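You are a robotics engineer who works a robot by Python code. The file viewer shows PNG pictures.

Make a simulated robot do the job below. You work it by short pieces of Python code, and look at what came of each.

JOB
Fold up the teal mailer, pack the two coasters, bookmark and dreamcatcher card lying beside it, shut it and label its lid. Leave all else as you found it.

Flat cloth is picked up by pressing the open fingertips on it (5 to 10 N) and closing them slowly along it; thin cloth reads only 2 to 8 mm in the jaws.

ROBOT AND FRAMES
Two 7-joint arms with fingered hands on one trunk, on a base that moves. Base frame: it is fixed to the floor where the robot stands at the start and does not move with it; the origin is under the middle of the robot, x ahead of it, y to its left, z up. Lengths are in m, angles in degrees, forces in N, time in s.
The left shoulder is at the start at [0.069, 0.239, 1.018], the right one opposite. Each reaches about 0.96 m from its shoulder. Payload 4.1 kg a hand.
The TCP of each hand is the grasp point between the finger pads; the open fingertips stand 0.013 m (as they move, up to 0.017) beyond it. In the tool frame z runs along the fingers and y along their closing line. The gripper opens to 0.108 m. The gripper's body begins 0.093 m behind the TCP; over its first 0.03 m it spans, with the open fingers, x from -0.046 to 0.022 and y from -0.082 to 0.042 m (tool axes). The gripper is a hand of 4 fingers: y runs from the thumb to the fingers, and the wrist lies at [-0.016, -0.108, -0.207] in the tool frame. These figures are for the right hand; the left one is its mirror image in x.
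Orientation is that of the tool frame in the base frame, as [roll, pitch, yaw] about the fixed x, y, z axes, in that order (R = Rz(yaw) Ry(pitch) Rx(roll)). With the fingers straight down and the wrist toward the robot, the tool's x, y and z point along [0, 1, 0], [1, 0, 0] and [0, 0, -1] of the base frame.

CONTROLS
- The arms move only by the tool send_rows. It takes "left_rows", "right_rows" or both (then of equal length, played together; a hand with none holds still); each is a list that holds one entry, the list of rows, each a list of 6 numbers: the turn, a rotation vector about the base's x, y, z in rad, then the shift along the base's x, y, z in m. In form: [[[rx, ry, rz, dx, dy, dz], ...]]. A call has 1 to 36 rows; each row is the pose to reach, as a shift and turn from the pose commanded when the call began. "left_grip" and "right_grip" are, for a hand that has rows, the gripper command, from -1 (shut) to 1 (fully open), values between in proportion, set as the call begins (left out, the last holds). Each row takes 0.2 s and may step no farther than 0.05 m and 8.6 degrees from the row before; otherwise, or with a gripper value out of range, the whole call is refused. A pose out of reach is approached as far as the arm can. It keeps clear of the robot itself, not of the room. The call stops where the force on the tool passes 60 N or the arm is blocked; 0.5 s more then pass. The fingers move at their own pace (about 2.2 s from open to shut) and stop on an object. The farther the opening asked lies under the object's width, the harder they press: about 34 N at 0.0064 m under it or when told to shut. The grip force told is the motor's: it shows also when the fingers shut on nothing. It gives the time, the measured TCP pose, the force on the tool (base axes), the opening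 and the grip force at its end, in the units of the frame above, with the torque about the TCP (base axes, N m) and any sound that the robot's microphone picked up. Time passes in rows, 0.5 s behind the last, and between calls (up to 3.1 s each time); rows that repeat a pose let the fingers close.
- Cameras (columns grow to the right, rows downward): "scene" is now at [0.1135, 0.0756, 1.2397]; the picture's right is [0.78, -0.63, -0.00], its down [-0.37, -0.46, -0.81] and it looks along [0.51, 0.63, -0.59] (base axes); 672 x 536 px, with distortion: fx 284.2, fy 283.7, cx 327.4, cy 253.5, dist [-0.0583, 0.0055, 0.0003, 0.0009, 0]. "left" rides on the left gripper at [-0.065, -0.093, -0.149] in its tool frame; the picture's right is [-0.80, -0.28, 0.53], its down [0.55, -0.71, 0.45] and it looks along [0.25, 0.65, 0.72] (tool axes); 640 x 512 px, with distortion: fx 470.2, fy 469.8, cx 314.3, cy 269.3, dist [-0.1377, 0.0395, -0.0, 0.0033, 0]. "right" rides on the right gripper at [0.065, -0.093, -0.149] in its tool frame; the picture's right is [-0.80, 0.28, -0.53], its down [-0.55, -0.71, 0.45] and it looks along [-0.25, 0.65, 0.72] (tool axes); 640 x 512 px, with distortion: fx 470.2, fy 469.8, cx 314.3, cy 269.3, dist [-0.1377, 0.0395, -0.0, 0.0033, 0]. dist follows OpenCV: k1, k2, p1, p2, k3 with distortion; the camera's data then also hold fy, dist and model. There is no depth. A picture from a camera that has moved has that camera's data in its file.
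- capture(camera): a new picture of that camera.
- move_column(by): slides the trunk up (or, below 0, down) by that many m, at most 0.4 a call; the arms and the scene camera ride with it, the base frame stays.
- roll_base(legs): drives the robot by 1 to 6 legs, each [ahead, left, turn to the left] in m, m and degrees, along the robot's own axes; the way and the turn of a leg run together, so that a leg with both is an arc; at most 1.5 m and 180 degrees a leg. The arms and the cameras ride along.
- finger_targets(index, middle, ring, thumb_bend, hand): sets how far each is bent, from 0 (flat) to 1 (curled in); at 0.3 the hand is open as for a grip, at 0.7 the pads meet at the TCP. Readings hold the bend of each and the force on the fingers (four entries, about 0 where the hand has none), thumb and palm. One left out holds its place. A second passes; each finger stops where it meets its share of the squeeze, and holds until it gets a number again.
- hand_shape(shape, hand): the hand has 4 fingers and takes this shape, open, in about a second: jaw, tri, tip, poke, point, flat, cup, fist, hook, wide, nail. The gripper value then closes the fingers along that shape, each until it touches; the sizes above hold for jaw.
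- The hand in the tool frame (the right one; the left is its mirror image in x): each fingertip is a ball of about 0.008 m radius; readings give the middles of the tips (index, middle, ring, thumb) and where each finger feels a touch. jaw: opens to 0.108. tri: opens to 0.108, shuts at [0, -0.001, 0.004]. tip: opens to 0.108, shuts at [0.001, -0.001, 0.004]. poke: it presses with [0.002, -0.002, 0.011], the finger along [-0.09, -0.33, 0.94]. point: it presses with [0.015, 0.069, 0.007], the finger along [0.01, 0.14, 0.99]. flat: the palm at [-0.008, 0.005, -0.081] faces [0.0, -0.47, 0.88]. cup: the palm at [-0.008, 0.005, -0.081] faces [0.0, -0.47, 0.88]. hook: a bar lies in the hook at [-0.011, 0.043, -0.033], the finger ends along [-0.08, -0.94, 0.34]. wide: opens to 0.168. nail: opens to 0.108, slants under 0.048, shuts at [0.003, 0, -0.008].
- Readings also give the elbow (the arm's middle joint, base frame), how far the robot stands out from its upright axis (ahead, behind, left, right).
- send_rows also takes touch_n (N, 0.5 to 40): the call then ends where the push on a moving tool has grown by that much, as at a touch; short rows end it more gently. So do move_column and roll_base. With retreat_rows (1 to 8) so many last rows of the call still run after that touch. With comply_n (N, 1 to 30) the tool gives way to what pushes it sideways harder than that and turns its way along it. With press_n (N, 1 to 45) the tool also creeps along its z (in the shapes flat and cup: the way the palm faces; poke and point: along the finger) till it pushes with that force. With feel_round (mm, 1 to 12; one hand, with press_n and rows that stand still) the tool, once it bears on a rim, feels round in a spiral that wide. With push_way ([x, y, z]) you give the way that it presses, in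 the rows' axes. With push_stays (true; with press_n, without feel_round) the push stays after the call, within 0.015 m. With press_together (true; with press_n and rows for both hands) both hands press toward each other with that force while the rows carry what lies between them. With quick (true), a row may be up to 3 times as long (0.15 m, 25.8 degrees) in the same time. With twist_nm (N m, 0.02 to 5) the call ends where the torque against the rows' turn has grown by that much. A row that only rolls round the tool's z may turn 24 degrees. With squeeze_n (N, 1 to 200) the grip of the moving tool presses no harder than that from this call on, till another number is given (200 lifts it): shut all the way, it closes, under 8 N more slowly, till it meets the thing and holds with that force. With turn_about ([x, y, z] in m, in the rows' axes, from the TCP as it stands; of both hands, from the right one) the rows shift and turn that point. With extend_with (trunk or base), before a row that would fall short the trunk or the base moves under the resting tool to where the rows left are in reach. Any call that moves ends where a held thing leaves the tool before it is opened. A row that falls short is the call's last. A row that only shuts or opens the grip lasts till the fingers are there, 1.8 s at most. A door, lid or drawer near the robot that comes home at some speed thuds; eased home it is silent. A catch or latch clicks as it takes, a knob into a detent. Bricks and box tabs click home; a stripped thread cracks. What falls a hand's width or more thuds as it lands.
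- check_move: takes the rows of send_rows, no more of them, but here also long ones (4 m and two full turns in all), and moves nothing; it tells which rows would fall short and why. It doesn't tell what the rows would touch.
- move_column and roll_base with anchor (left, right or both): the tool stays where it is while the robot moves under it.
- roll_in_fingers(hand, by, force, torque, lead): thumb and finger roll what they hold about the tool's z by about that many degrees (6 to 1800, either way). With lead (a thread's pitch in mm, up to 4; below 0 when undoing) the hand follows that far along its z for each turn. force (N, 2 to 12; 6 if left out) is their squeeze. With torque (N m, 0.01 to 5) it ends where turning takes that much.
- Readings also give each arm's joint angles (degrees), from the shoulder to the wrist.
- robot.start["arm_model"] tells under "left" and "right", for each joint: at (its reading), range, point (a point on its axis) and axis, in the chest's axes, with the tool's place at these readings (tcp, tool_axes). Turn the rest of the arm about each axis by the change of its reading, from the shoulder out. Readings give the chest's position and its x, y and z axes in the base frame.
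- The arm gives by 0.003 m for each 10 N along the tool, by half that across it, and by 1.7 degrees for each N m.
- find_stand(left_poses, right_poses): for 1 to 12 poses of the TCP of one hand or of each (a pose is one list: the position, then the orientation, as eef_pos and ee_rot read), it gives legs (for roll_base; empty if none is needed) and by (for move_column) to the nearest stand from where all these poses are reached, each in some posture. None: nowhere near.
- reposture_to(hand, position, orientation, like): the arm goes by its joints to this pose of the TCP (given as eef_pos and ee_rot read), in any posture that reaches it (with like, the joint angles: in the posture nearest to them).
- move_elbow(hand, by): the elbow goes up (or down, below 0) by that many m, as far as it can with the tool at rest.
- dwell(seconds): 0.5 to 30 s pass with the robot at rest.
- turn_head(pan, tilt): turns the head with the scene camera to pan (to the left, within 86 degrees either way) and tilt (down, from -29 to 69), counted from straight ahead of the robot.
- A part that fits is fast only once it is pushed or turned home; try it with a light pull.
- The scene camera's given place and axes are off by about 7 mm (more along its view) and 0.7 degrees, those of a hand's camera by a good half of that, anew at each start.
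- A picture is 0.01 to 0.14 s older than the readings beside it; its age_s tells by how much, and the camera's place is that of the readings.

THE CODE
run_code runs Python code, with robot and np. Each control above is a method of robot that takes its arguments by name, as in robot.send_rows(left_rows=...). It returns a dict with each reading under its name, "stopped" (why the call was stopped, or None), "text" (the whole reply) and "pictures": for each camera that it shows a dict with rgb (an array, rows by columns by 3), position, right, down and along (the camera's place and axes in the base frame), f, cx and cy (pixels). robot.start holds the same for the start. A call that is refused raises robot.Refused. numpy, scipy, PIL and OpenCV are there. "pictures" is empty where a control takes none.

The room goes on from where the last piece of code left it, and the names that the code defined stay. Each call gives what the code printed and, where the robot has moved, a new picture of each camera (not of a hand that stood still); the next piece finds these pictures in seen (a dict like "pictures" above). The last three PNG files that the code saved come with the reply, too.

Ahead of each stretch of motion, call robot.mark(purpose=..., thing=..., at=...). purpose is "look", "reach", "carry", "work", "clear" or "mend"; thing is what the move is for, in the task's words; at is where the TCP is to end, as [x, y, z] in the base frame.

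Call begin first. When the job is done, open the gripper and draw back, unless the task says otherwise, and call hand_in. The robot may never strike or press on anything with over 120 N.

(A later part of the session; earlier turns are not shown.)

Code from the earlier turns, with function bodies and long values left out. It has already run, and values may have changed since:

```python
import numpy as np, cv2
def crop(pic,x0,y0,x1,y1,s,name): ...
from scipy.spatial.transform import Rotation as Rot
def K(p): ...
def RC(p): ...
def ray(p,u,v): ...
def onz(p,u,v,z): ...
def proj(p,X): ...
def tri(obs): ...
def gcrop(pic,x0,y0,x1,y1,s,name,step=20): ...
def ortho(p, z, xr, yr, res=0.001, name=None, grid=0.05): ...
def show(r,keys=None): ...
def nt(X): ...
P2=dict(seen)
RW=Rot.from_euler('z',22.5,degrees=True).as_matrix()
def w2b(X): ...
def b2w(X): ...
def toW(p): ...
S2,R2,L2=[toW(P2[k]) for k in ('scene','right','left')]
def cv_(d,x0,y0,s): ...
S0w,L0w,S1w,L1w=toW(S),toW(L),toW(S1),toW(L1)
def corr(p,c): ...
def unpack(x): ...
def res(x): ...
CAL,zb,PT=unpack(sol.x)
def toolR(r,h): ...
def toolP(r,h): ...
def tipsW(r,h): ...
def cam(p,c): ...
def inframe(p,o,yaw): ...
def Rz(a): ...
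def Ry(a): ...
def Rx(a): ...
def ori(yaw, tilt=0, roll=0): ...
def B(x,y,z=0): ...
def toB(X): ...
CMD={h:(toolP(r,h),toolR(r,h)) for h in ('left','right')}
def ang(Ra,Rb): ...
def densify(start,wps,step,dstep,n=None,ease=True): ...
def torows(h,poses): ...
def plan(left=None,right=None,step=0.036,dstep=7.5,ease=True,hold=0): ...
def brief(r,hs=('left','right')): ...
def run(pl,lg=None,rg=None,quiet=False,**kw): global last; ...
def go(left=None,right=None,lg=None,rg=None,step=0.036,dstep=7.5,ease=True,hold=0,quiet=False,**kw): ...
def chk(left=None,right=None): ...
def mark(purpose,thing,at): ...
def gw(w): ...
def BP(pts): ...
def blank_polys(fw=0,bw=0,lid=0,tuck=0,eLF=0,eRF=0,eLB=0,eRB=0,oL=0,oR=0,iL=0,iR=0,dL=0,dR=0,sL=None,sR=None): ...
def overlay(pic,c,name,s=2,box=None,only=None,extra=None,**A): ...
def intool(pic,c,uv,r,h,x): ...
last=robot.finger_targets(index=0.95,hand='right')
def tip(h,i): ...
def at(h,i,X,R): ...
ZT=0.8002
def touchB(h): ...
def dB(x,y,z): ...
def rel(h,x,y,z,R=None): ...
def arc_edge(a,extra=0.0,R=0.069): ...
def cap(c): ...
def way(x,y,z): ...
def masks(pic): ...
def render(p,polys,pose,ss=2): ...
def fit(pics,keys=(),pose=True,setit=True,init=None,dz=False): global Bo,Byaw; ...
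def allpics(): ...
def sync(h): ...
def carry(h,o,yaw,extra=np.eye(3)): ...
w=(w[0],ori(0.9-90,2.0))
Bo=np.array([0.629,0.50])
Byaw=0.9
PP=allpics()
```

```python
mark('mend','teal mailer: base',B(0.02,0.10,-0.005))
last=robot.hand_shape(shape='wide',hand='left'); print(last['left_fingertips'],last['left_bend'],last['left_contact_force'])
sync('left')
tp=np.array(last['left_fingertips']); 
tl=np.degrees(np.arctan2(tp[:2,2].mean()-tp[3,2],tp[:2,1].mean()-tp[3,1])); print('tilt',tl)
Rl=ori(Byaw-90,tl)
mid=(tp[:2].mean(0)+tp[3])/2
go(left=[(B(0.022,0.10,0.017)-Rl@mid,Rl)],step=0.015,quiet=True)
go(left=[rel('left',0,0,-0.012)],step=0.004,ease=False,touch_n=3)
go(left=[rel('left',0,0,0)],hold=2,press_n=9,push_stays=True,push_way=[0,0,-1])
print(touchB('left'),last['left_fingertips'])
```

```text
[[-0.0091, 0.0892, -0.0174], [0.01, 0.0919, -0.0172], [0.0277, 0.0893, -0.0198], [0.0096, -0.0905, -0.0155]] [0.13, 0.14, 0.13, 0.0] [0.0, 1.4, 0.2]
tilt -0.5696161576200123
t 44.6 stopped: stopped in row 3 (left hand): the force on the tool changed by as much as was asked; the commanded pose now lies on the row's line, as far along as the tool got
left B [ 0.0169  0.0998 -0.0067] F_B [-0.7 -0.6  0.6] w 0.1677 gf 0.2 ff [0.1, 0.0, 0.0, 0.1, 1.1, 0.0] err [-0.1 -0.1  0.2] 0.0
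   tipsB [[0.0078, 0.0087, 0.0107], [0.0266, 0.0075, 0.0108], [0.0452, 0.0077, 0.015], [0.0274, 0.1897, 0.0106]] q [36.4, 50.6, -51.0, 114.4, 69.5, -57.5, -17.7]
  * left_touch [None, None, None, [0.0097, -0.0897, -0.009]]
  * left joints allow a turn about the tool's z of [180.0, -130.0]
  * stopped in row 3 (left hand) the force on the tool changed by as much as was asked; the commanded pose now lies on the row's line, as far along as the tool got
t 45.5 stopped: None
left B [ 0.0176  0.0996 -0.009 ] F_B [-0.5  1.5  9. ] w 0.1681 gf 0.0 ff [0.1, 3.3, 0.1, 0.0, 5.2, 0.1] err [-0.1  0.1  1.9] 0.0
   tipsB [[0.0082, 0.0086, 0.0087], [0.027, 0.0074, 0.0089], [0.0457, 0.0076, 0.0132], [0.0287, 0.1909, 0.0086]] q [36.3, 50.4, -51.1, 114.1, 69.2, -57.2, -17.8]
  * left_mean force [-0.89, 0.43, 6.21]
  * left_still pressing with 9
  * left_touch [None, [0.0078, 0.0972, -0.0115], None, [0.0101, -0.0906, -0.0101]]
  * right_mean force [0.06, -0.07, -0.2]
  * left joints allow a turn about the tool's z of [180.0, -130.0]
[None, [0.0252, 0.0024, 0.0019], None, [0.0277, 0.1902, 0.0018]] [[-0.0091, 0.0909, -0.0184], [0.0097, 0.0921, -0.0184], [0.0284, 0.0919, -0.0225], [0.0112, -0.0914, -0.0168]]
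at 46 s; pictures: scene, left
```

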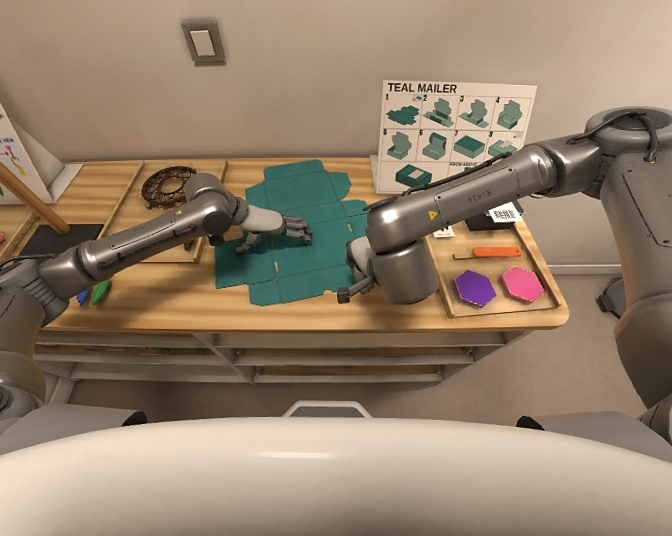

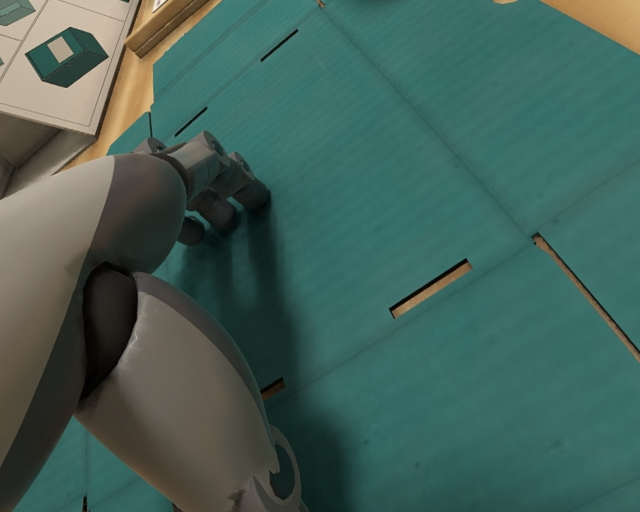

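```python
PP=allpics(); fit(PP)
sync('left')
w=carry('left',(0.629,0.50),0.9)
mark('carry','teal mailer',w[0])
go(left=[w],step=0.01,dstep=2.5,press_n=9,push_stays=True,push_way=[0,0,-1])
Bo=np.array([0.629,0.50]);Byaw=0.9
PP=allpics(); fit(PP); print(touchB('left'))
```

```text
fit [ 0.6696  0.4904 14.2612] {} cost 9264 -> 8752
t 47.4 stopped: None
left B [ 0.0048  0.1109 -0.0077] F_B [-0.4 -2.6  8.6] w 0.1661 gf 0.0 ff [0.0, 4.5, 0.1, 0.0, 4.4, 0.0] err [ 0.  -0.4  2.6] 0.0
   tipsB [[-0.025, 0.0231, 0.0096], [-0.0065, 0.0188, 0.0098], [0.0117, 0.0148, 0.0141], [0.0336, 0.1958, 0.0102]] q [38.5, 52.1, -51.8, 113.2, 80.7, -59.8, -33.7]
  * left_still pressing with 9
  * left_touch [None, [0.0095, 0.0967, -0.0111], None, [0.0099, -0.0897, -0.0107]]
  * left joints allow a turn about the tool's z of [180.0, -150.0]
fit [ 0.6689  0.4929 13.0662] {} cost 81980 -> 16552
[None, [-0.0078, 0.0117, 0.0025], None, [0.0302, 0.1942, 0.004]]
at 47 s; pictures: scene, left
```

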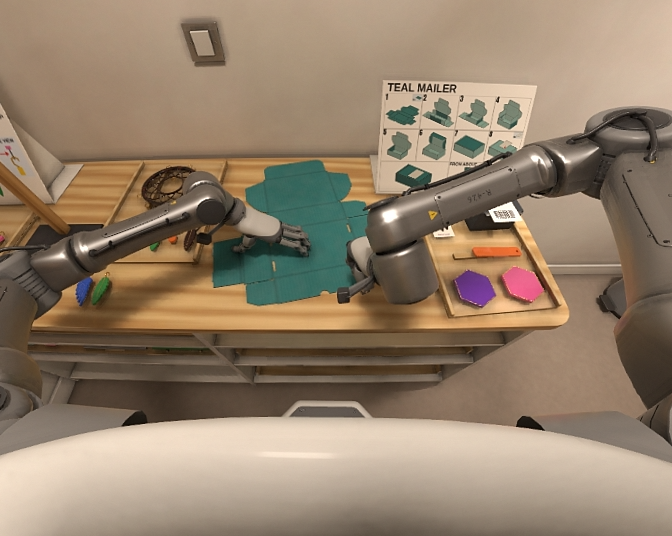

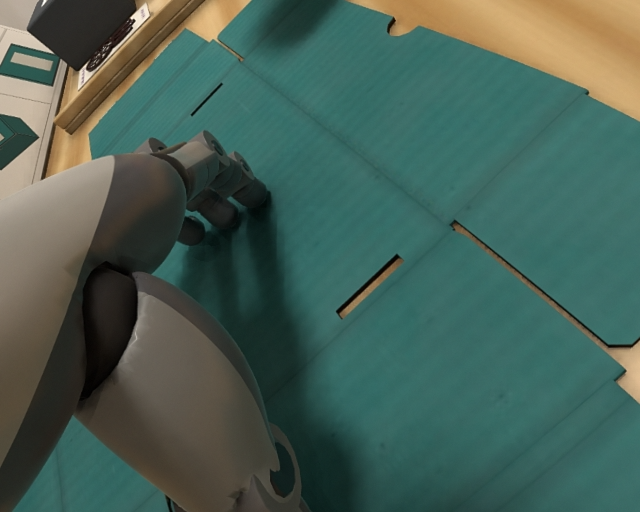

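```python
sync('left')
Rl=ori(-89,3); Rr_=ori(85,0)
mark('mend','teal mailer: side wings',B(0.083,0.135,-0.005))
L_=[rel('left',0.01,0.003,0.012),at('left',3,B(0.075,0.222,0.026),Rl),at('left',3,B(0.084,0.225,0.017),Rl)]
R_=[at('right',3,B(-0.05,-0.16,0.075),ori(50,0)),at('right',3,B(0.07,-0.222,0.045),Rr_),at('right',3,B(0.084,-0.225,0.018),Rr_)]
chk(left=L_,right=R_)
go(left=L_,right=R_)
go(left=[rel('left',0,0,-0.008)],right=[rel('right',0,0,-0.007)],step=0.003,ease=False,quiet=True)
go(left=[rel('left',0,0,0)],right=[rel('right',0,0,0)],hold=2,press_n=2,push_way=[0,0,-1])
print(touchB('left'),touchB('right'))
```

```text
every row is in reach
left fingertips at the last pose, as now bent (base frame): [[0.42, 0.769, 0.827], [0.437, 0.777, 0.827], [0.454, 0.784, 0.831], [0.366, 0.944, 0.814]]
right fingertips at the last pose, as now bent (base frame): [[0.624, 0.584, 0.861], [0.635, 0.596, 0.859], [0.652, 0.598, 0.868], [0.63, 0.577, 0.817]]
t 50.5 stopped: None
left B [0.0539 0.1382 0.0046] F_B [ 0.4 -0.1 -0.8] w 0.1679 gf 0.0 ff [0.0, 0.1, 0.0, 0.0, 0.0, 0.0] err [-1.9 -1.1 -0.2] 0.7
   tipsB [[0.0251, 0.0516, 0.0285], [0.0437, 0.0474, 0.0284], [0.062, 0.0438, 0.0324], [0.0843, 0.225, 0.0165]] q [40.2, 53.3, -47.0, 102.9, 93.8, -62.1, -47.8]
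right B [ 0.0927 -0.2056  0.0074] F_B [-0.2 -0.4  0.3] w 0.0302 gf 0.2 ff [0.0, 0.1, 0.0, 0.0, 0.1, 0.0] err [ 1.9 -0.3 -0.8] 0.1
   tipsB [[0.0849, -0.2174, 0.0609], [0.1008, -0.213, 0.0586], [0.1163, -0.2222, 0.0669], [0.0858, -0.2258, 0.0172]] q [98.5, 25.4, -144.7, 57.8, -153.5, -44.4, -106.8]
  * left joints allow a turn about the tool's z of [150.0, -140.0]
  * right joints allow a turn about the tool's z of [210.0, -30.0]
t 52.3 stopped: None
left B [ 0.0552  0.138  -0.0054] F_B [-0.1  1.1  1.8] w 0.1672 gf 0.0 ff [0.1, 0.1, 0.1, 0.0, 1.3, 0.1] err [0.1 0.1 0.6] 0.0
   tipsB [[0.0261, 0.0513, 0.0177], [0.0446, 0.0471, 0.0176], [0.063, 0.0433, 0.0216], [0.0849, 0.2237, 0.006]] q [39.9, 52.8, -47.4, 102.1, 93.2, -61.9, -48.4]
right B [ 0.0926 -0.2049  0.0004] F_B [-0.7 -0.1  1.5] w 0.0295 gf 0.9 ff [0.1, 0.0, 0.1, 0.0, 1.7, 0.0] err [ 0.  -0.   0.3] 0.0
   tipsB [[0.0848, -0.2167, 0.0539], [0.1007, -0.2123, 0.0516], [0.1162, -0.2215, 0.0599], [0.0857, -0.2251, 0.0102]] q [97.5, 25.0, -144.5, 56.9, -153.6, -44.4, -106.9]
  * left_mean force [0.08, 0.66, 2.01]
  * left_touch [None, None, None, [0.0105, -0.0914, -0.0087]]
  * right_mean force [0.15, -0.15, 1.04]
  * right_touch [None, None, None, [0.0049, -0.0176, 0.0009]]
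  * left joints allow a turn about the tool's z of [150.0, -140.0]
  * right joints allow a turn about the tool's z of [210.0, -30.0]
[None, None, None, [0.0857, 0.2252, -0.0014]] [None, None, None, [0.0825, -0.2201, -0.0005]]
at 52 s; pictures: scene, right, left
```

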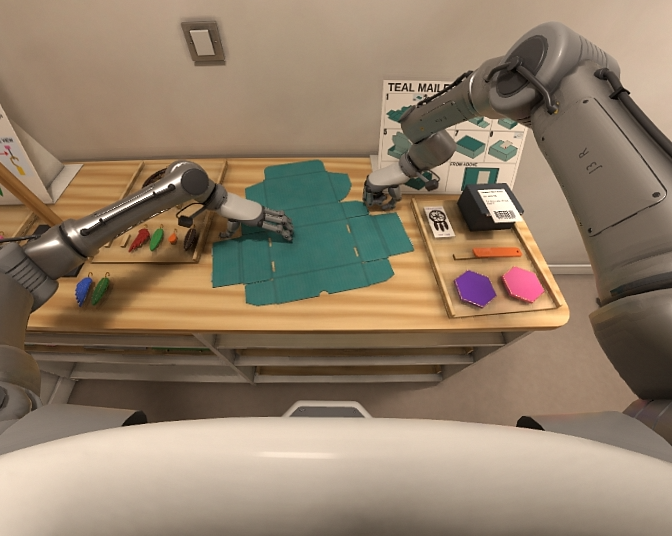

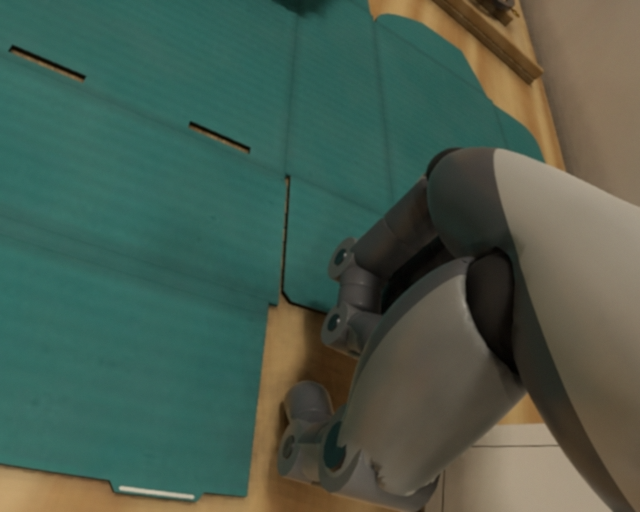

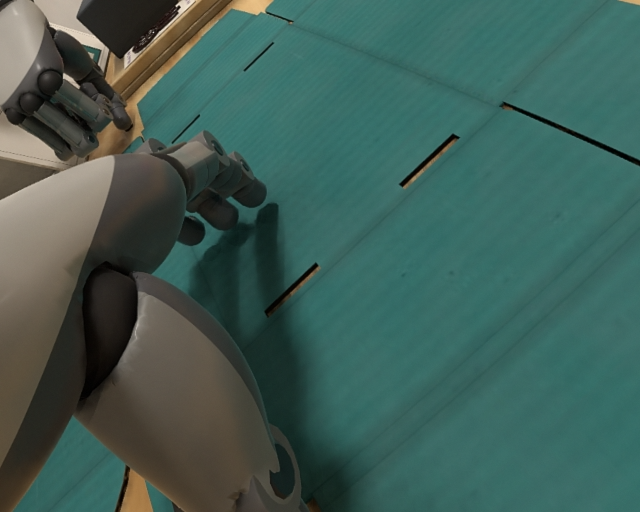

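```python
def tw(h,i): return toolP(last,h)+toolR(last,h)@tip(h,i)
print(tw('left',3),tw('right',3))
def shift_tip(h,i,xy): 
    d=np.r_[np.array(xy)-tw(h,i)[:2],0]; return (CMD[h][0]+d,None)
L_=[shift_tip('left',3,(0.665,0.727))]; R_=[shift_tip('right',3,(0.672,0.277))]
mark('carry','teal mailer',R_[0][0])
go(left=L_,right=R_,step=0.012,press_n=1.5,push_way=[0,0,-1])
Bo=np.array([0.594,0.50]);Byaw=0.9
PP=allpics(); fit(PP); print(touchB('left'),touchB('right'))
```

```text
[0.7011 0.7299 0.8062] [0.8033 0.293  0.8104]
t 55.3 stopped: None
left B [ 0.0184  0.1459 -0.0043] F_B [ 0.4 -0.8  1. ] w 0.168 gf 0.0 ff [0.0, 0.0, 0.0, 0.0, 1.2, 0.0] err [ 0.1 -0.1  0.3] 0.0
   tipsB [[-0.0107, 0.0591, 0.0188], [0.0078, 0.0549, 0.0187], [0.0262, 0.0512, 0.0227], [0.0497, 0.2321, 0.0083]] q [36.4, 55.6, -47.4, 109.7, 90.6, -59.8, -44.4]
right B [-0.0394 -0.1922 -0.0001] F_B [1.3 0.2 0.8] w 0.0296 gf 0.4 ff [0.1, 0.0, 0.2, 0.0, 0.7, 0.0] err [0.2 0.1 0.2] 0.0
   tipsB [[-0.0473, -0.2039, 0.0534], [-0.0314, -0.1995, 0.0511], [-0.0159, -0.2087, 0.0595], [-0.0463, -0.2123, 0.0097]] q [103.6, 37.3, -142.4, 90.4, -147.4, -24.7, -123.0]
  * left_touch [None, None, None, [0.0107, -0.091, -0.0107]]
  * right_touch [None, None, None, [0.0054, -0.0204, -0.0016]]
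  * left joints allow a turn about the tool's z of [160.0, -160.0]
  * right joints allow a turn about the tool's z of [360.0, -40.0]
fit [0.5909 0.4963 1.8706] {} cost 39367 -> 35098
[None, None, None, [0.0808, 0.2318, 0.0017]] [None, None, None, [0.0687, -0.2217, 0.0015]]
at 55 s; pictures: scene, right, left
```

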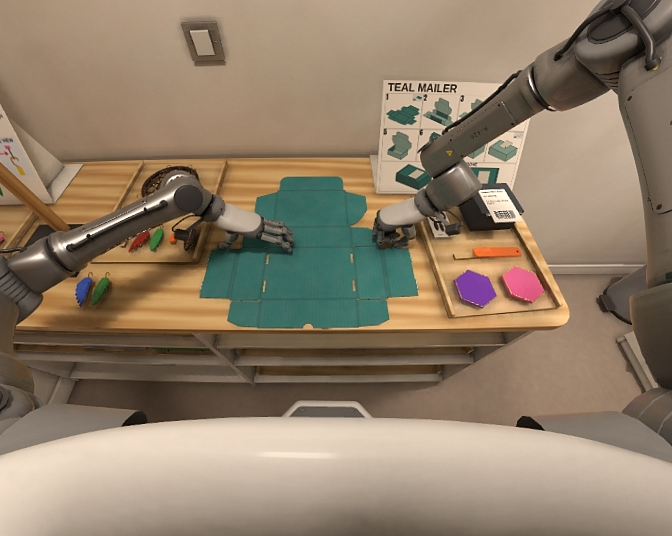

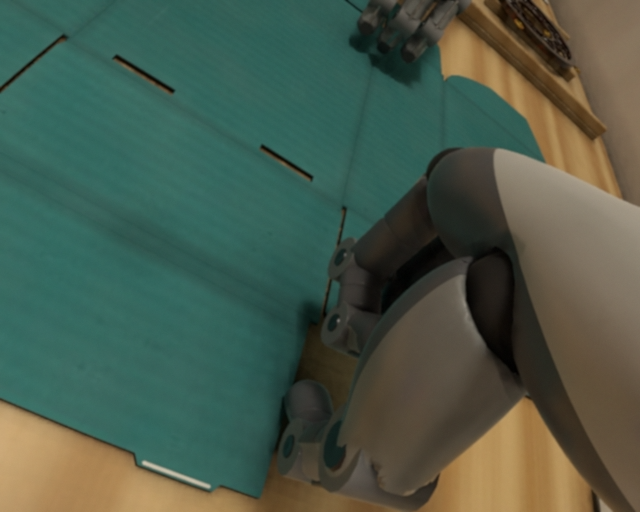

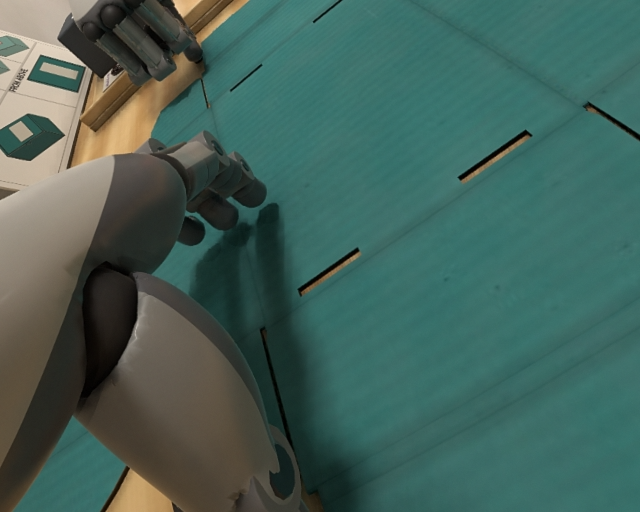

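```python
for c in PP: fit({c:PP[c]},setit=False)
tp=np.r_[tipsW(last,'left'),tipsW(last,'right')]
overlay(PP['right'],'right','a.png',extra=tp); overlay(PP['left'],'left','b.png',extra=tp); overlay(PP['scene'],'scene','c.png',s=5,box=(180,160,440,345),extra=tp)
```

```text
fit [0.5922 0.4991 1.4883] {} cost 1312 -> 945
fit [0.5904 0.4995 1.5548] {} cost 20061 -> 19650
fit [0.5905 0.4961 1.9049] {} cost 13750 -> 13703
at 55 s; pictures: a.png, b.png, c.png
```

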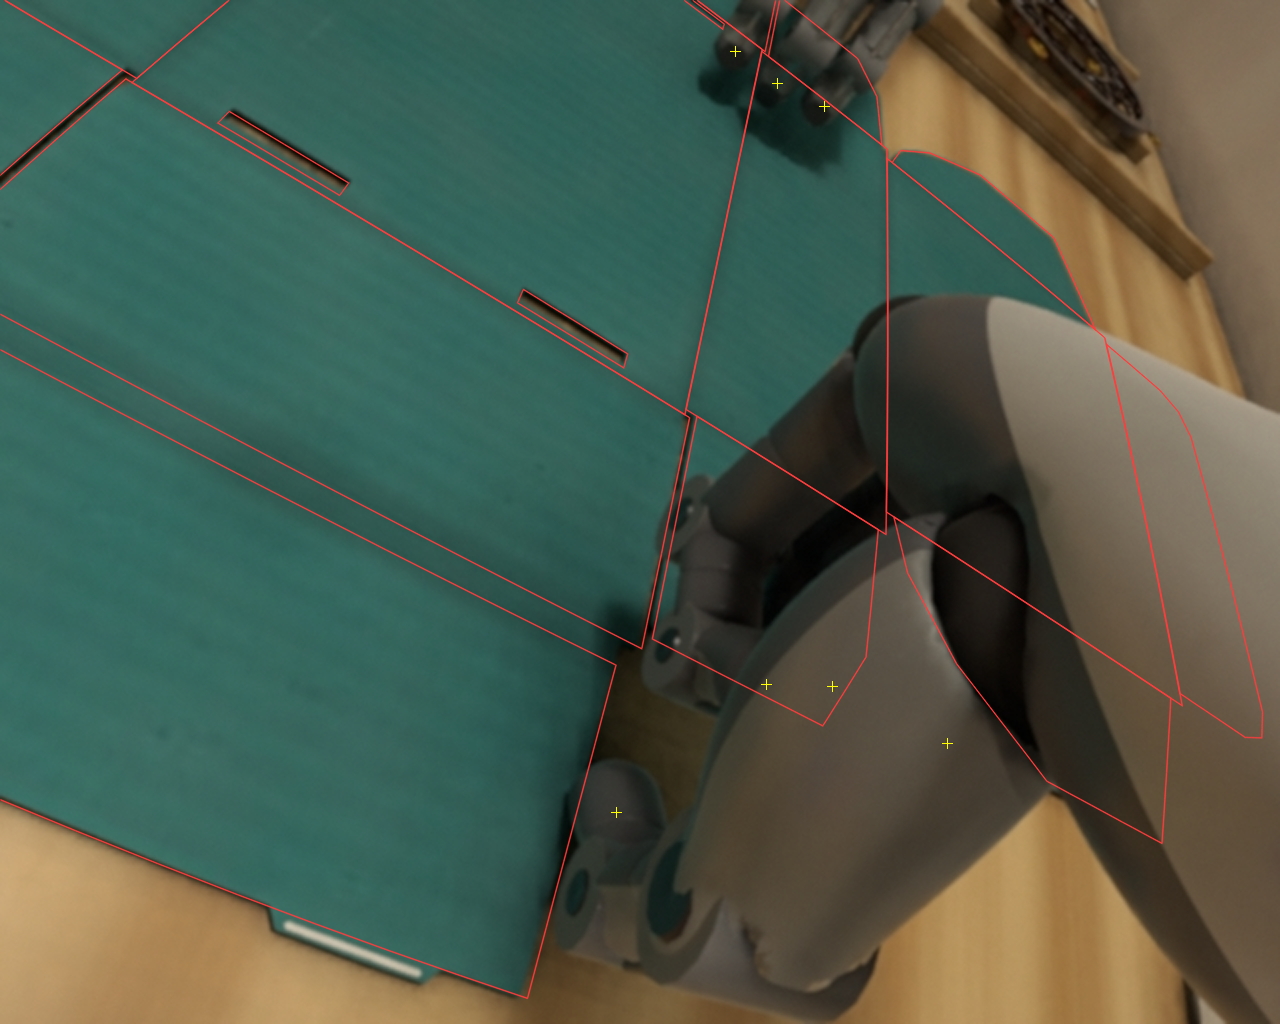

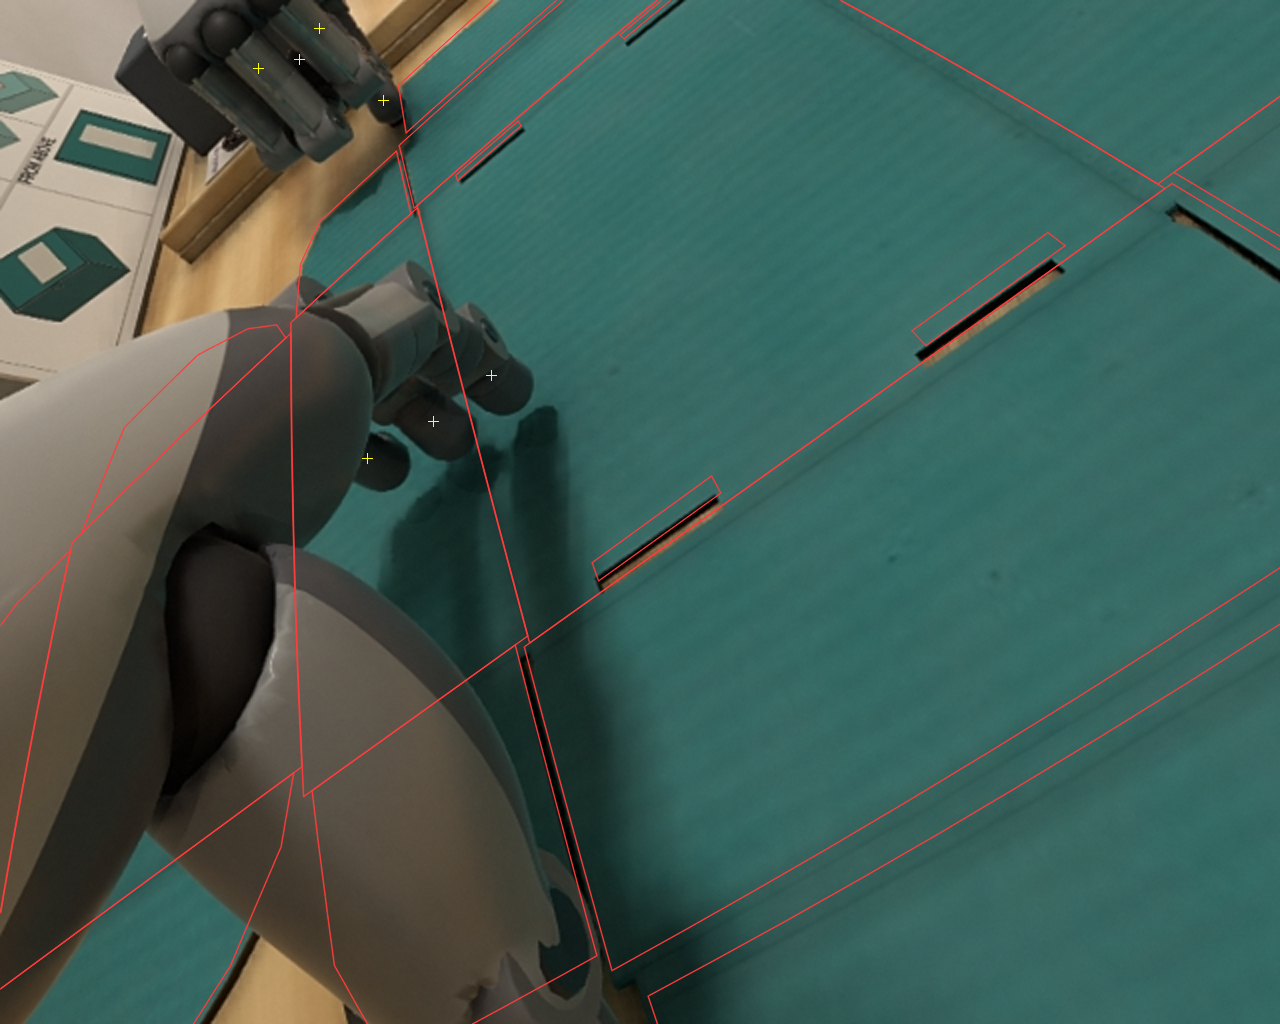

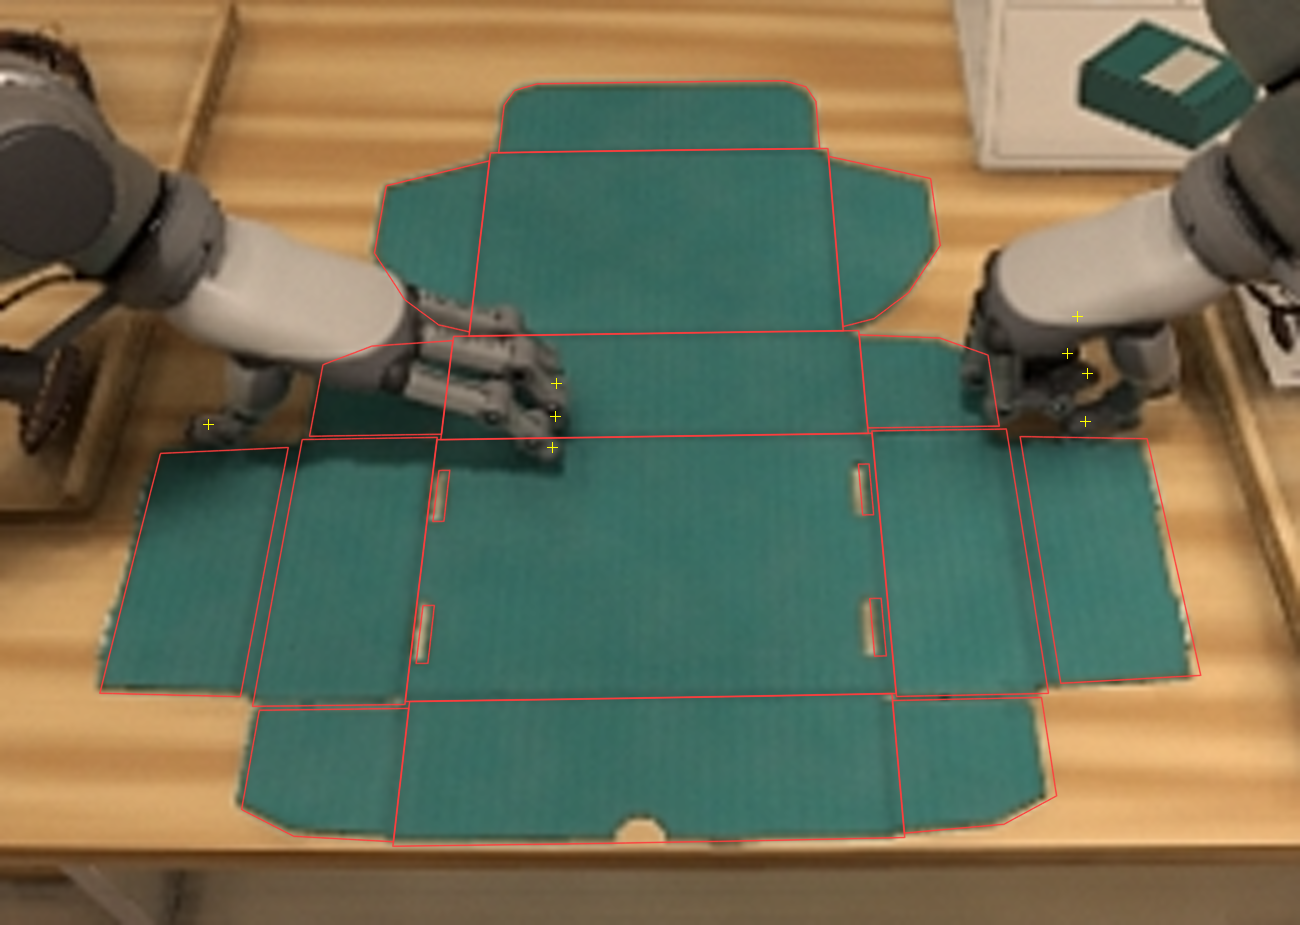

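```python
Bo=np.array([0.591,0.499]);Byaw=1.5
mark('carry','teal mailer',CMD['right'][0]+[-0.1,0,0])
go(left=[rel('left',-0.003,0,0)],right=[rel('right',-0.001,0,0)],press_n=2,push_stays=True,push_way=[0,0,-1],quiet=True)
last=robot.roll_base(legs=[[-0.10,0,0]])
sync('left');sync('right'); Bo=Bo+[-0.1,0]
brief(last); print(last['robot x, y, heading'])
PP=allpics()
for c in PP: fit({c:PP[c]},setit=False)
fit({'scene':PP['scene']}); print(touchB('left'),touchB('right'))
```

```text
t 57.6 stopped: None
left B [ 0.0644  0.138  -0.005 ] F_B [ 0.1 -0.4  1.6] w 0.168 gf 0.1 ff [0.0, 0.1, 0.0, 0.0, 1.6, 0.1] err [ 0.  -0.   0.5] 0.0
   tipsB [[0.0534, 0.0471, 0.0179], [0.0724, 0.0467, 0.0179], [0.0911, 0.0468, 0.0219], [0.0773, 0.2286, 0.0071]] q [36.1, 55.9, -47.4, 110.3, 90.2, -59.6, -44.0]
right B [ 0.0774 -0.2047  0.0009] F_B [0.3 0.4 2.6] w 0.0294 gf 0.8 ff [0.0, 0.0, 0.0, 0.0, 1.9, 0.1] err [0.  0.1 0.8] 0.0
   tipsB [[0.0721, -0.2178, 0.0544], [0.0868, -0.2103, 0.0521], [0.1038, -0.2162, 0.0604], [0.0754, -0.2243, 0.01]] q [103.6, 37.3, -142.4, 90.4, -147.4, -24.7, -122.9]
  * left_touch [None, None, None, [0.011, -0.0909, -0.0095]]
  * right_touch [None, None, None, [0.0053, -0.0164, 0.0]]
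[-0.1629, 0.4188, 22.2]
fit [0.4853 0.4993 1.0759] {} cost 2076 -> 879
fit [0.4855 0.5003 1.189 ] {} cost 18759 -> 17535
fit [0.4856 0.4956 1.4571] {} cost 12853 -> 8486
fit [0.4853 0.4993 1.0759] {} cost 2076 -> 879
[None, None, None, [0.0812, 0.2292, 0.0]] [None, None, None, [0.0776, -0.2203, 0.0009]]
at 58 s; pictures: scene, right, left
```

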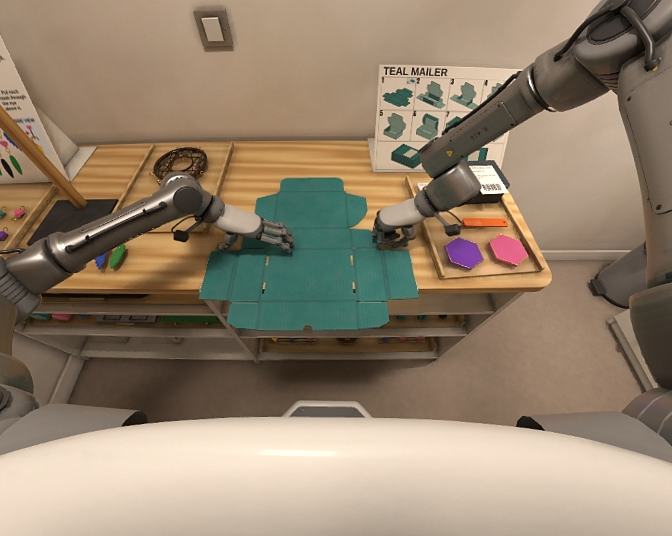

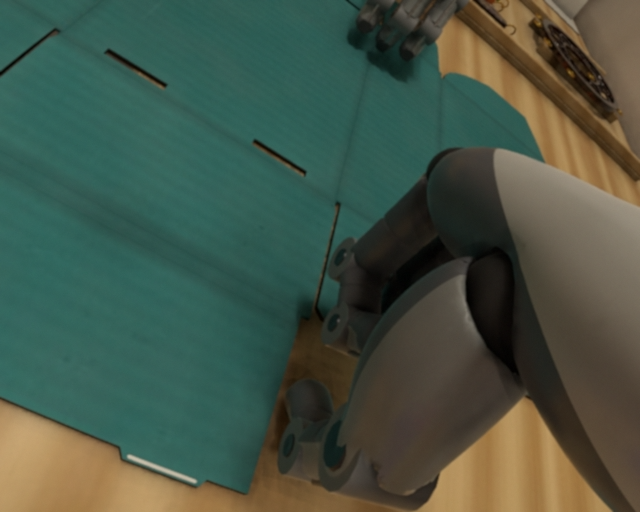

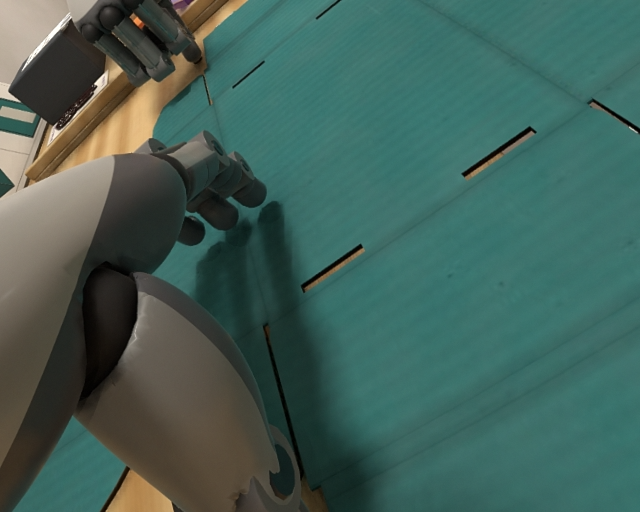

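```python
Bo=np.array([0.4853,0.4985]);Byaw=1.15
def fw_pt(a,y=-0.05,rho=0.054,off=0.0090):
    a=np.radians(a); return B(-0.0745-rho*np.cos(a)-off*np.sin(a),y,0.001+rho*np.sin(a)-off*np.cos(a))
Rf=ori(35,8)
R_=[at('right',3,B(0.07,-0.22,0.04),ori(82,0)),at('right',3,B(-0.06,-0.15,0.06),ori(58,4)),at('right',3,B(-0.155,-0.085,0.03),Rf),at('right',3,B(-0.165,-0.075,-0.016),Rf),at('right',3,B(-0.129,-0.05,-0.016),Rf)]
Rl=ori(Byaw-90,-0.6); tp=np.array(last['left_fingertips']); mid=(tp[:2].mean(0)+tp[3])/2
L_=[rel('left',0,0,0.014),(B(0.015,0.13,0.02)-Rl@mid,Rl)]
chk(left=L_,right=R_)
chk(right=R_+[at('right',3,fw_pt(a),Rf) for a in range(0,121,15)])
```

```text
right hand would fall short: row 7, 8, 9 (row 7: joint 4, 5 at its end (1 is at the shoulder); short by 0.01 m and 2.0 degrees; another posture of the arm reaches the last pose; with extend_with the robot looks for a place from which the rows are in reach)
left fingertips at the last pose, as now bent (base frame): [[0.242, 0.682, 0.822], [0.26, 0.69, 0.822], [0.276, 0.697, 0.825], [0.188, 0.857, 0.82]]
right fingertips at the last pose, as now bent (base frame): [[0.156, 0.552, 0.829], [0.173, 0.552, 0.828], [0.184, 0.539, 0.836], [0.159, 0.549, 0.784]]
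right hand would fall short: row 7, 8, 9 (row 7: joint 4, 5 at its end (1 is at the shoulder); short by 0.023 m and 3.0 degrees; another posture of the arm reaches the last pose; with extend_with the robot looks for a place from which the rows are in reach)
right fingertips at the last pose, as now bent (base frame): [[0.223, 0.581, 0.897], [0.24, 0.582, 0.896], [0.252, 0.568, 0.905], [0.226, 0.579, 0.852]]
at 58 s; pictures: scene
```

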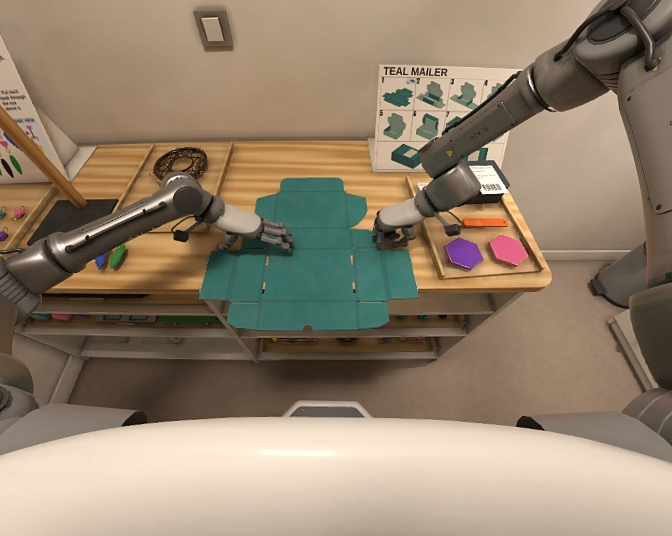

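```python
AM=robot.start['arm_model']
def fk_chest(h,q,alljoints=False):
    m=AM[h]; R=np.eye(3); t=np.zeros(3); pts=[]; axs=[]
    for i in range(7):
        a=np.array(m['axis'][i]); a/=np.linalg.norm(a); p=np.array(m['point'][i])
        pts.append(R@p+t); axs.append(R@a)
        Ri=Rot.from_rotvec(a*np.radians(q[i]-m['at'][i])).as_matrix()
        t=R@(p-Ri@p)+t; R=R@Ri
    T=np.array(m['tool_axes']).T
    return R@np.array(m['tcp'])+t,R@T,np.array(pts),np.array(axs)
def chest(r=None):
    r=r or last
    return b2w(r['chest position']),RW.T@np.array(r['chest axes']).T
def fk(h,q,ch=None):
    c,C=ch or chest(); p,R,pts,axs=fk_chest(h,q); return c+C@p,C@R,c+pts@C.T,axs@C.T
for h in ('left','right'):
    p,R,pts,_=fk(h,last[h+'_joint angles']); print(p-toolP(last,h),ang(R,toolR(last,h)),pts[3],b2w(last[h+'_elbow']))
def ik(h,p,R,q0,ch=None,w=0.002,it=60):
    lim=np.array(AM[h]['range']); q=np.array(q0,float); qr=q.copy()
    for k in range(it):
        pp,RR,pts,axs=fk(h,q,ch)
        e=np.r_[p-pp,0.3*Rot.from_matrix(R@RR.T).as_rotvec()]
        if np.linalg.norm(e)<2e-4: break
        J=np.r_[np.cross(axs,pp-pts).T,0.3*axs.T]
        free=np.ones(7)
        for _ in range(2):
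            Jf=J*free; dq=Jf.T@np.linalg.solve(Jf@Jf.T+1e-4*np.eye(6),e); dq=np.degrees(dq)
            hit=((q+dq>lim[:,1])|(q+dq<lim[:,0]))
            if not hit.any(): break
            free[hit]=0.01
        dq*=min(1,15/max(1e-9,np.abs(dq).max())); q=np.clip(q+dq,lim[:,0],lim[:,1])
    return q,np.linalg.norm(e)
def track(h,wps,q0,start=None,every=None):
    q=np.array(q0,float); st=start or wps[0]
    for w in wps:
        for p,R in densify(st,[w],0.03,6,None,False): q,e=ik(h,p,R,q)
        st=(p,R); pts=fk(h,q)[2]
        print(toB(p).round(3),q.round(0),'err %.4f'%e,'elbow',pts[3].round(2),'wrist',pts[5].round(2))
    return q
print(chest())
for q0 in ([36,56,-47,110,90,-60,-44],[60,30,-60,110,60,-40,60],[30,30,-30,100,60,-40,0]):
    print(q0); 
    q,e=ik('right',*R_[2],q0,it=200)
    track('right',R_[2:]+[at('right',3,fw_pt(a),Rf) for a in (60,120)],q)
```

```text
[-0.0008 -0.0003  0.002 ] 0.08559167655688736 [0.2976 0.9672 1.039 ] [0.293  0.971  1.0366]
[-0.0002 -0.0003  0.0011] 0.2867670141357983 [0.4628 0.124  1.3163] [0.4581 0.1266 1.3173]
(array([0.0143, 0.4495, 1.1985]), array([[ 1.    ,  0.0038,  0.0041],
       [-0.0038,  1.    ,  0.0006],
       [-0.0041, -0.0006,  1.    ]]))
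[36, 56, -47, 110, 90, -60, -44]
[-0.138 -0.073  0.024] [-32. -23. -41. 142. -15. -84. -32.] err 0.0000 elbow [-0.06  0.39  0.89] wrist [0.25 0.33 1.01]
[-0.148 -0.063 -0.022] [-37. -20. -41. 137. -12. -74. -32.] err 0.0000 elbow [-0.09  0.37  0.89] wrist [0.24 0.34 0.97]
[-0.112 -0.038 -0.022] [-30. -22. -40. 131. -14. -74. -28.] err 0.0000 elbow [-0.05  0.38  0.88] wrist [0.27 0.37 0.97]
[-0.092 -0.038  0.037] [-20. -22. -41. 135. -17. -87. -22.] err 0.0000 elbow [-0.    0.38  0.86] wrist [0.29 0.37 1.03]
[-0.038 -0.038  0.046] [ -8. -22. -34. 130. -13. -90. -19.] err 0.0000 elbow [0.07 0.37 0.85] wrist [0.35 0.37 1.04]
[60, 30, -60, 110, 60, -40, 60]
[-0.138 -0.073  0.024] [-31. -22. -41. 142. -15. -84. -31.] err 0.0000 elbow [-0.06  0.38  0.88] wrist [0.25 0.33 1.01]
[-0.148 -0.063 -0.022] [-36. -19. -41. 137. -12. -74. -30.] err 0.0000 elbow [-0.09  0.36  0.89] wrist [0.24 0.34 0.97]
[-0.112 -0.038 -0.022] [-31. -23. -40. 131. -14. -74. -29.] err 0.0000 elbow [-0.05  0.39  0.88] wrist [0.27 0.37 0.97]
[-0.092 -0.038  0.037] [-20. -23. -41. 135. -17. -87. -23.] err 0.0000 elbow [-0.    0.38  0.86] wrist [0.29 0.37 1.03]
[-0.038 -0.038  0.046] [ -8. -23. -34. 130. -13. -90. -19.] err 0.0000 elbow [0.06 0.37 0.85] wrist [0.35 0.37 1.04]
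[30, 30, -30, 100, 60, -40, 0]
[-0.138 -0.073  0.024] [  89.   25. -144.  144.  -13.  -86.  137.] err 0.0002 elbow [0.48 0.17 1.19] wrist [0.25 0.33 1.01]
[-0.148 -0.063 -0.022] [  83.   20. -145.  138.  -14.  -87.  138.] err 0.0000 elbow [0.48 0.19 1.15] wrist [0.24 0.34 0.97]
[-0.112 -0.038 -0.022] [  86.   20. -141.  133.  -10.  -80.  138.] err 0.0000 elbow [0.48 0.2  1.17] wrist [0.27 0.37 0.97]
[-0.092 -0.038  0.037] [  94.   25. -138.  139.   -6.  -76.  137.] err 0.0000 elbow [0.48 0.18 1.24] wrist [0.29 0.37 1.03]
[-0.038 -0.038  0.046] [  98.   30. -137.  134.   -4.  -65.  135.] err 0.0000 elbow [0.48 0.16 1.27] wrist [0.35 0.37 1.04]
at 58 s; pictures: none, as the robot has not moved
```

```python
def families(h,p,R,n=60,ch=None,seed=0):
    rng=np.random.default_rng(seed); lim=np.array(AM[h]['range']); out=[]
    for k in range(n):
        q,e=ik(h,p,R,rng.uniform(lim[:,0]*.8,lim[:,1]*.8),ch,it=80)
        if e<1e-3:
            pts=fk(h,q,ch)[2]; out.append((q,pts[3],np.minimum(q-lim[:,0],lim[:,1]-q).min()))
    out.sort(key=lambda o:(np.sign(o[0][5]),o[1][2]))
    return out
def showfam(h,p,R,**k):
    pr=None
    for q,el,m in families(h,p,R,**k):
        if pr is not None and np.abs(q-pr).max()<14: continue
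        pr=q; print('  ',q.round(0),'elbow',el.round(2),'margin',round(m))
print('front wall'); showfam('right',*at('right',3,B(-0.165,-0.05,-0.016),ori(20,8)))
print('side'); showfam('right',B(0,-0.15,0.05),ori(90,0))
print('left side'); showfam('left',B(0,0.15,0.05),ori(-90,0))
```

```text
front wall
   [ -5.  15. -69. 132. -31. -83.  43.] elbow [0.06 0.14 0.82] margin 12
   [-24.  -1. -56. 130. -33. -72.  16.] elbow [-0.06  0.25  0.84] margin 14
   [ 10.  23. -80. 133. -27. -90.  60.] elbow [0.15 0.09 0.84] margin 11
   [-25.  -2. -55. 130. -33. -71.  15.] elbow [-0.06  0.26  0.84] margin 14
   [ 16.  26. -85. 133. -25. -93.  68.] elbow [0.19 0.08 0.85] margin 11
   [ 28.  28. -96. 134. -21. -97.  82.] elbow [0.27 0.07 0.89] margin 10
   [-40. -18. -49. 130. -31. -63.  -9.] elbow [-0.11  0.37  0.9 ] margin 5
   [  37.   29. -103.  135.  -18.  -99.   92.] elbow [0.32 0.07 0.92] margin 9
   [-44. -23. -49. 130. -30. -61. -16.] elbow [-0.11  0.4   0.92] margin 0
   [  45.   28. -110.  135.  -15. -100.  101.] elbow [0.36 0.08 0.95] margin 9
   [  85.   10. -141.  138.    4.  -98.  152.] elbow [0.48 0.26 1.14] margin 6
   [  95.    2. -147.  139.    8.  -94.  166.] elbow [0.47 0.33 1.19] margin 0
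   [  78.   15. -110.  134. -164.   99.  -56.] elbow [0.47 0.23 1.12] margin 0
   [ 110.  -16. -130.  130. -149.   85.   -8.] elbow [0.4  0.46 1.24] margin 7
side
   [  19.    9.  -12.  125.   55. -114.  -38.] elbow [0.24 0.16 0.85] margin 1
   [ 53.  59. -70. 128.  77. -49. -15.] elbow [ 0.35 -0.06  1.11] margin 16
   [ 72.  61. -94. 128.  78. -32. -10.] elbow [ 0.38 -0.05  1.19] margin 16
   [  98.   54. -133.  124.   43.   -1.   29.] elbow [0.42 0.02 1.3 ] margin 14
   [ 108.   45. -131.  121.  156.   -2.  -69.] elbow [0.44 0.09 1.36] margin 8
   [ 111.   39. -139.  109. -143.  -14. -127.] elbow [0.45 0.13 1.37] margin 8
   [  22.   15.   -4.  105. -123.  108.  123.] elbow [0.26 0.13 0.87] margin 7
   [  26.   29.  -19.  104. -111.   92.  131.] elbow [0.28 0.05 0.91] margin 23
   [  33.   42.  -35.  104. -100.   76.  136.] elbow [ 0.31 -0.01  0.97] margin 36
   [ 59.  58. -76. 105. -80.  44. 136.] elbow [ 0.37 -0.05  1.13] margin 36
   [ 72.  60. -95. 106. -69.  32. 130.] elbow [ 0.39 -0.04  1.19] margin 38
   [  84.   58. -114.  107.  -51.   20.  117.] elbow [ 0.41 -0.02  1.24] margin 33
   [  90.   56. -124.  110.  -34.   13.  102.] elbow [ 0.41 -0.    1.27] margin 23
left side
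   [  16.   26.   -5.  126.   71. -108.  -41.] elbow [0.22 0.84 0.87] margin 7
   [ 28.  60. -37. 127.  86. -67. -33.] elbow [0.25 1.   1.04] margin 17
   [ 44.  71. -60. 128.  91. -49. -32.] elbow [0.28 1.01 1.13] margin 16
   [  98.  -22.  129.  105.  -66. -107. -159.] elbow [0.42 0.46 1.18] margin 1
   [ 108.  -11.  147.  104.  -77.  -91. -164.] elbow [0.44 0.5  1.25] margin 0
   [  92.   70. -120.  127.  109.  -16.  -42.] elbow [0.36 0.96 1.3 ] margin 17
   [ 110.   53. -142.  112. -162.  -18. -120.] elbow [0.41 0.85 1.37] margin 2
   [  17.   26.    2.  104. -113.  107.  117.] elbow [0.23 0.85 0.88] margin 8
   [ 21.  45. -17. 104. -98.  86. 123.] elbow [0.24 0.94 0.95] margin 29
   [ 27.  56. -33. 104. -88.  72. 124.] elbow [0.26 0.98 1.02] margin 40
   [ 39.  66. -54. 105. -78.  56. 122.] elbow [0.28 1.   1.1 ] margin 39
   [ 51.  71. -73. 106. -69.  45. 118.] elbow [0.3  1.01 1.15] margin 38
   [100. -23. 139. 127. 111. 106.  -1.] elbow [0.41 0.45 1.18] margin 0
   [ 68.  73. -98. 107. -55.  33. 108.] elbow [0.32 1.   1.21] margin 37
   [104. -19. 145. 127. 108. 101.  -3.] elbow [0.42 0.46 1.21] margin 2
   [  72.   73. -103.  108.  -51.   31.  105.] elbow [0.33 0.99 1.22] margin 36
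   [  83.   71. -121.  110.  -35.   23.   91.] elbow [0.35 0.97 1.26] margin 26
at 58 s; pictures: none, as the robot has not moved
```

```python
Rf=ori(25,8)
up=at('right',3,B(0.0,-0.20,0.13),ori(75,0))
tgt=at('right',3,B(-0.165,-0.06,0.06),Rf)
qa=track('right',[up],last['right_joint angles'],CMD['right'])
qb,e=ik('right',*tgt,[22,28,-90,134,-20,-97,75]); print(qb,e)
for s in np.linspace(0,1,11):
    q=qa+(qb-qa)*s; p,R,pts,_=fk('right',q); print(toB(p).round(2),'cam',toB(p+R@[.065,-.093,-.149]).round(2),'wrist',toB(pts[5]).round(2),'elbow',pts[3].round(2),R[:,2].round(2))
```

```text
[ 0.005 -0.181  0.121] [ 122.   47. -143.  116. -137.  -10. -121.] err 0.0000 elbow [0.4  0.1  1.43] wrist [0.48 0.21 1.13]
[  2.7491  13.2495 -69.2451 143.5943 -24.5716 -98.2319  36.2147] 1.1604432306405608e-05
[ 0.01 -0.18  0.12] cam [-0.08 -0.25  0.27] wrist [-0.01 -0.29  0.33] elbow [0.4  0.1  1.43] [-0.  0. -1.]
[-0.11 -0.09  0.11] cam [-0.13 -0.19  0.27] wrist [-0.05 -0.25  0.27] elbow [0.44 0.1  1.36] [-0.5   0.28 -0.82]
[-0.2  -0.01  0.15] cam [-0.15 -0.14  0.28] wrist [-0.11 -0.21  0.22] elbow [0.46 0.1  1.29] [-0.78  0.53 -0.34]
[-0.23  0.05  0.22] cam [-0.15 -0.11  0.28] wrist [-0.16 -0.17  0.2 ] elbow [0.47 0.1  1.21] [-0.71  0.67  0.24]
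[-0.22  0.07  0.28] cam [-0.14 -0.1   0.26] wrist [-0.2  -0.14  0.19] elbow [0.46 0.1  1.13] [-0.31  0.66  0.69]
[-0.17  0.07  0.31] cam [-0.15 -0.09  0.22] wrist [-0.24 -0.12  0.2 ] elbow [0.43 0.1  1.05] [0.26 0.51 0.82]
[-0.11  0.05  0.3 ] cam [-0.17 -0.08  0.19] wrist [-0.26 -0.1   0.22] elbow [0.39 0.1  0.98] [0.75 0.28 0.6 ]
[-0.07  0.02  0.25] cam [-0.21 -0.07  0.16] wrist [-0.27 -0.09  0.23] elbow [0.33 0.11 0.92] [0.99 0.06 0.12]
[-0.07 -0.01  0.18] cam [-0.25 -0.05  0.16] wrist [-0.27 -0.09  0.25] elbow [0.26 0.12 0.87] [ 0.91 -0.06 -0.42]
[-0.09 -0.03  0.11] cam [-0.27 -0.04  0.17] wrist [-0.27 -0.1   0.25] elbow [0.19 0.13 0.84] [ 0.57 -0.06 -0.82]
[-0.15 -0.05  0.05] cam [-0.28 -0.04  0.19] wrist [-0.26 -0.12  0.24] elbow [0.11 0.15 0.82] [ 0.13  0.06 -0.99]
at 58 s; pictures: none, as the robot has not moved
```

```python
def repost(h,p,R,like):
    global last
    last=robot.reposture_to(hand=h,position=[float(v) for v in w2b(p)],orientation=[float(v) for v in Rot.from_matrix(RW@R).as_euler('xyz',degrees=True)],like=[float(v) for v in like])
    CMD[h]=(np.array(p),R); brief(last,(h,))
mark('reach','teal mailer: front wall',tgt[0])
last=robot.move_column(by=0.08); sync('left'); sync('right')
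qb,e=ik('right',*tgt,[22,28,-85,130,-20,-90,70]); print(qb,e,fk('right',qb)[2][3])
repost('right',*tgt,qb)
```

```text
[ 19.5482  30.3945 -88.4841 134.6035 -22.9728 -88.2261  69.5991] 1.1857714309856629e-05 [0.2159 0.0483 0.9553]
t 62.9 stopped: None
right B [-0.1454 -0.0505  0.0534] F_B [-0.6 -0.7  1.1] w 0.0301 gf 0.0 ff [0.1, 0.0, 0.0, 0.1, 0.0, 0.0] err [ 0.7  0.9 -0.3] 0.1
   tipsB [[-0.166, -0.0553, 0.1045], [-0.1519, -0.0642, 0.1035], [-0.1494, -0.0823, 0.1113], [-0.166, -0.0591, 0.0594]] q [16.6, 29.7, -85.5, 134.7, -23.3, -87.2, 66.0]
at 63 s; pictures: scene, right, left
```

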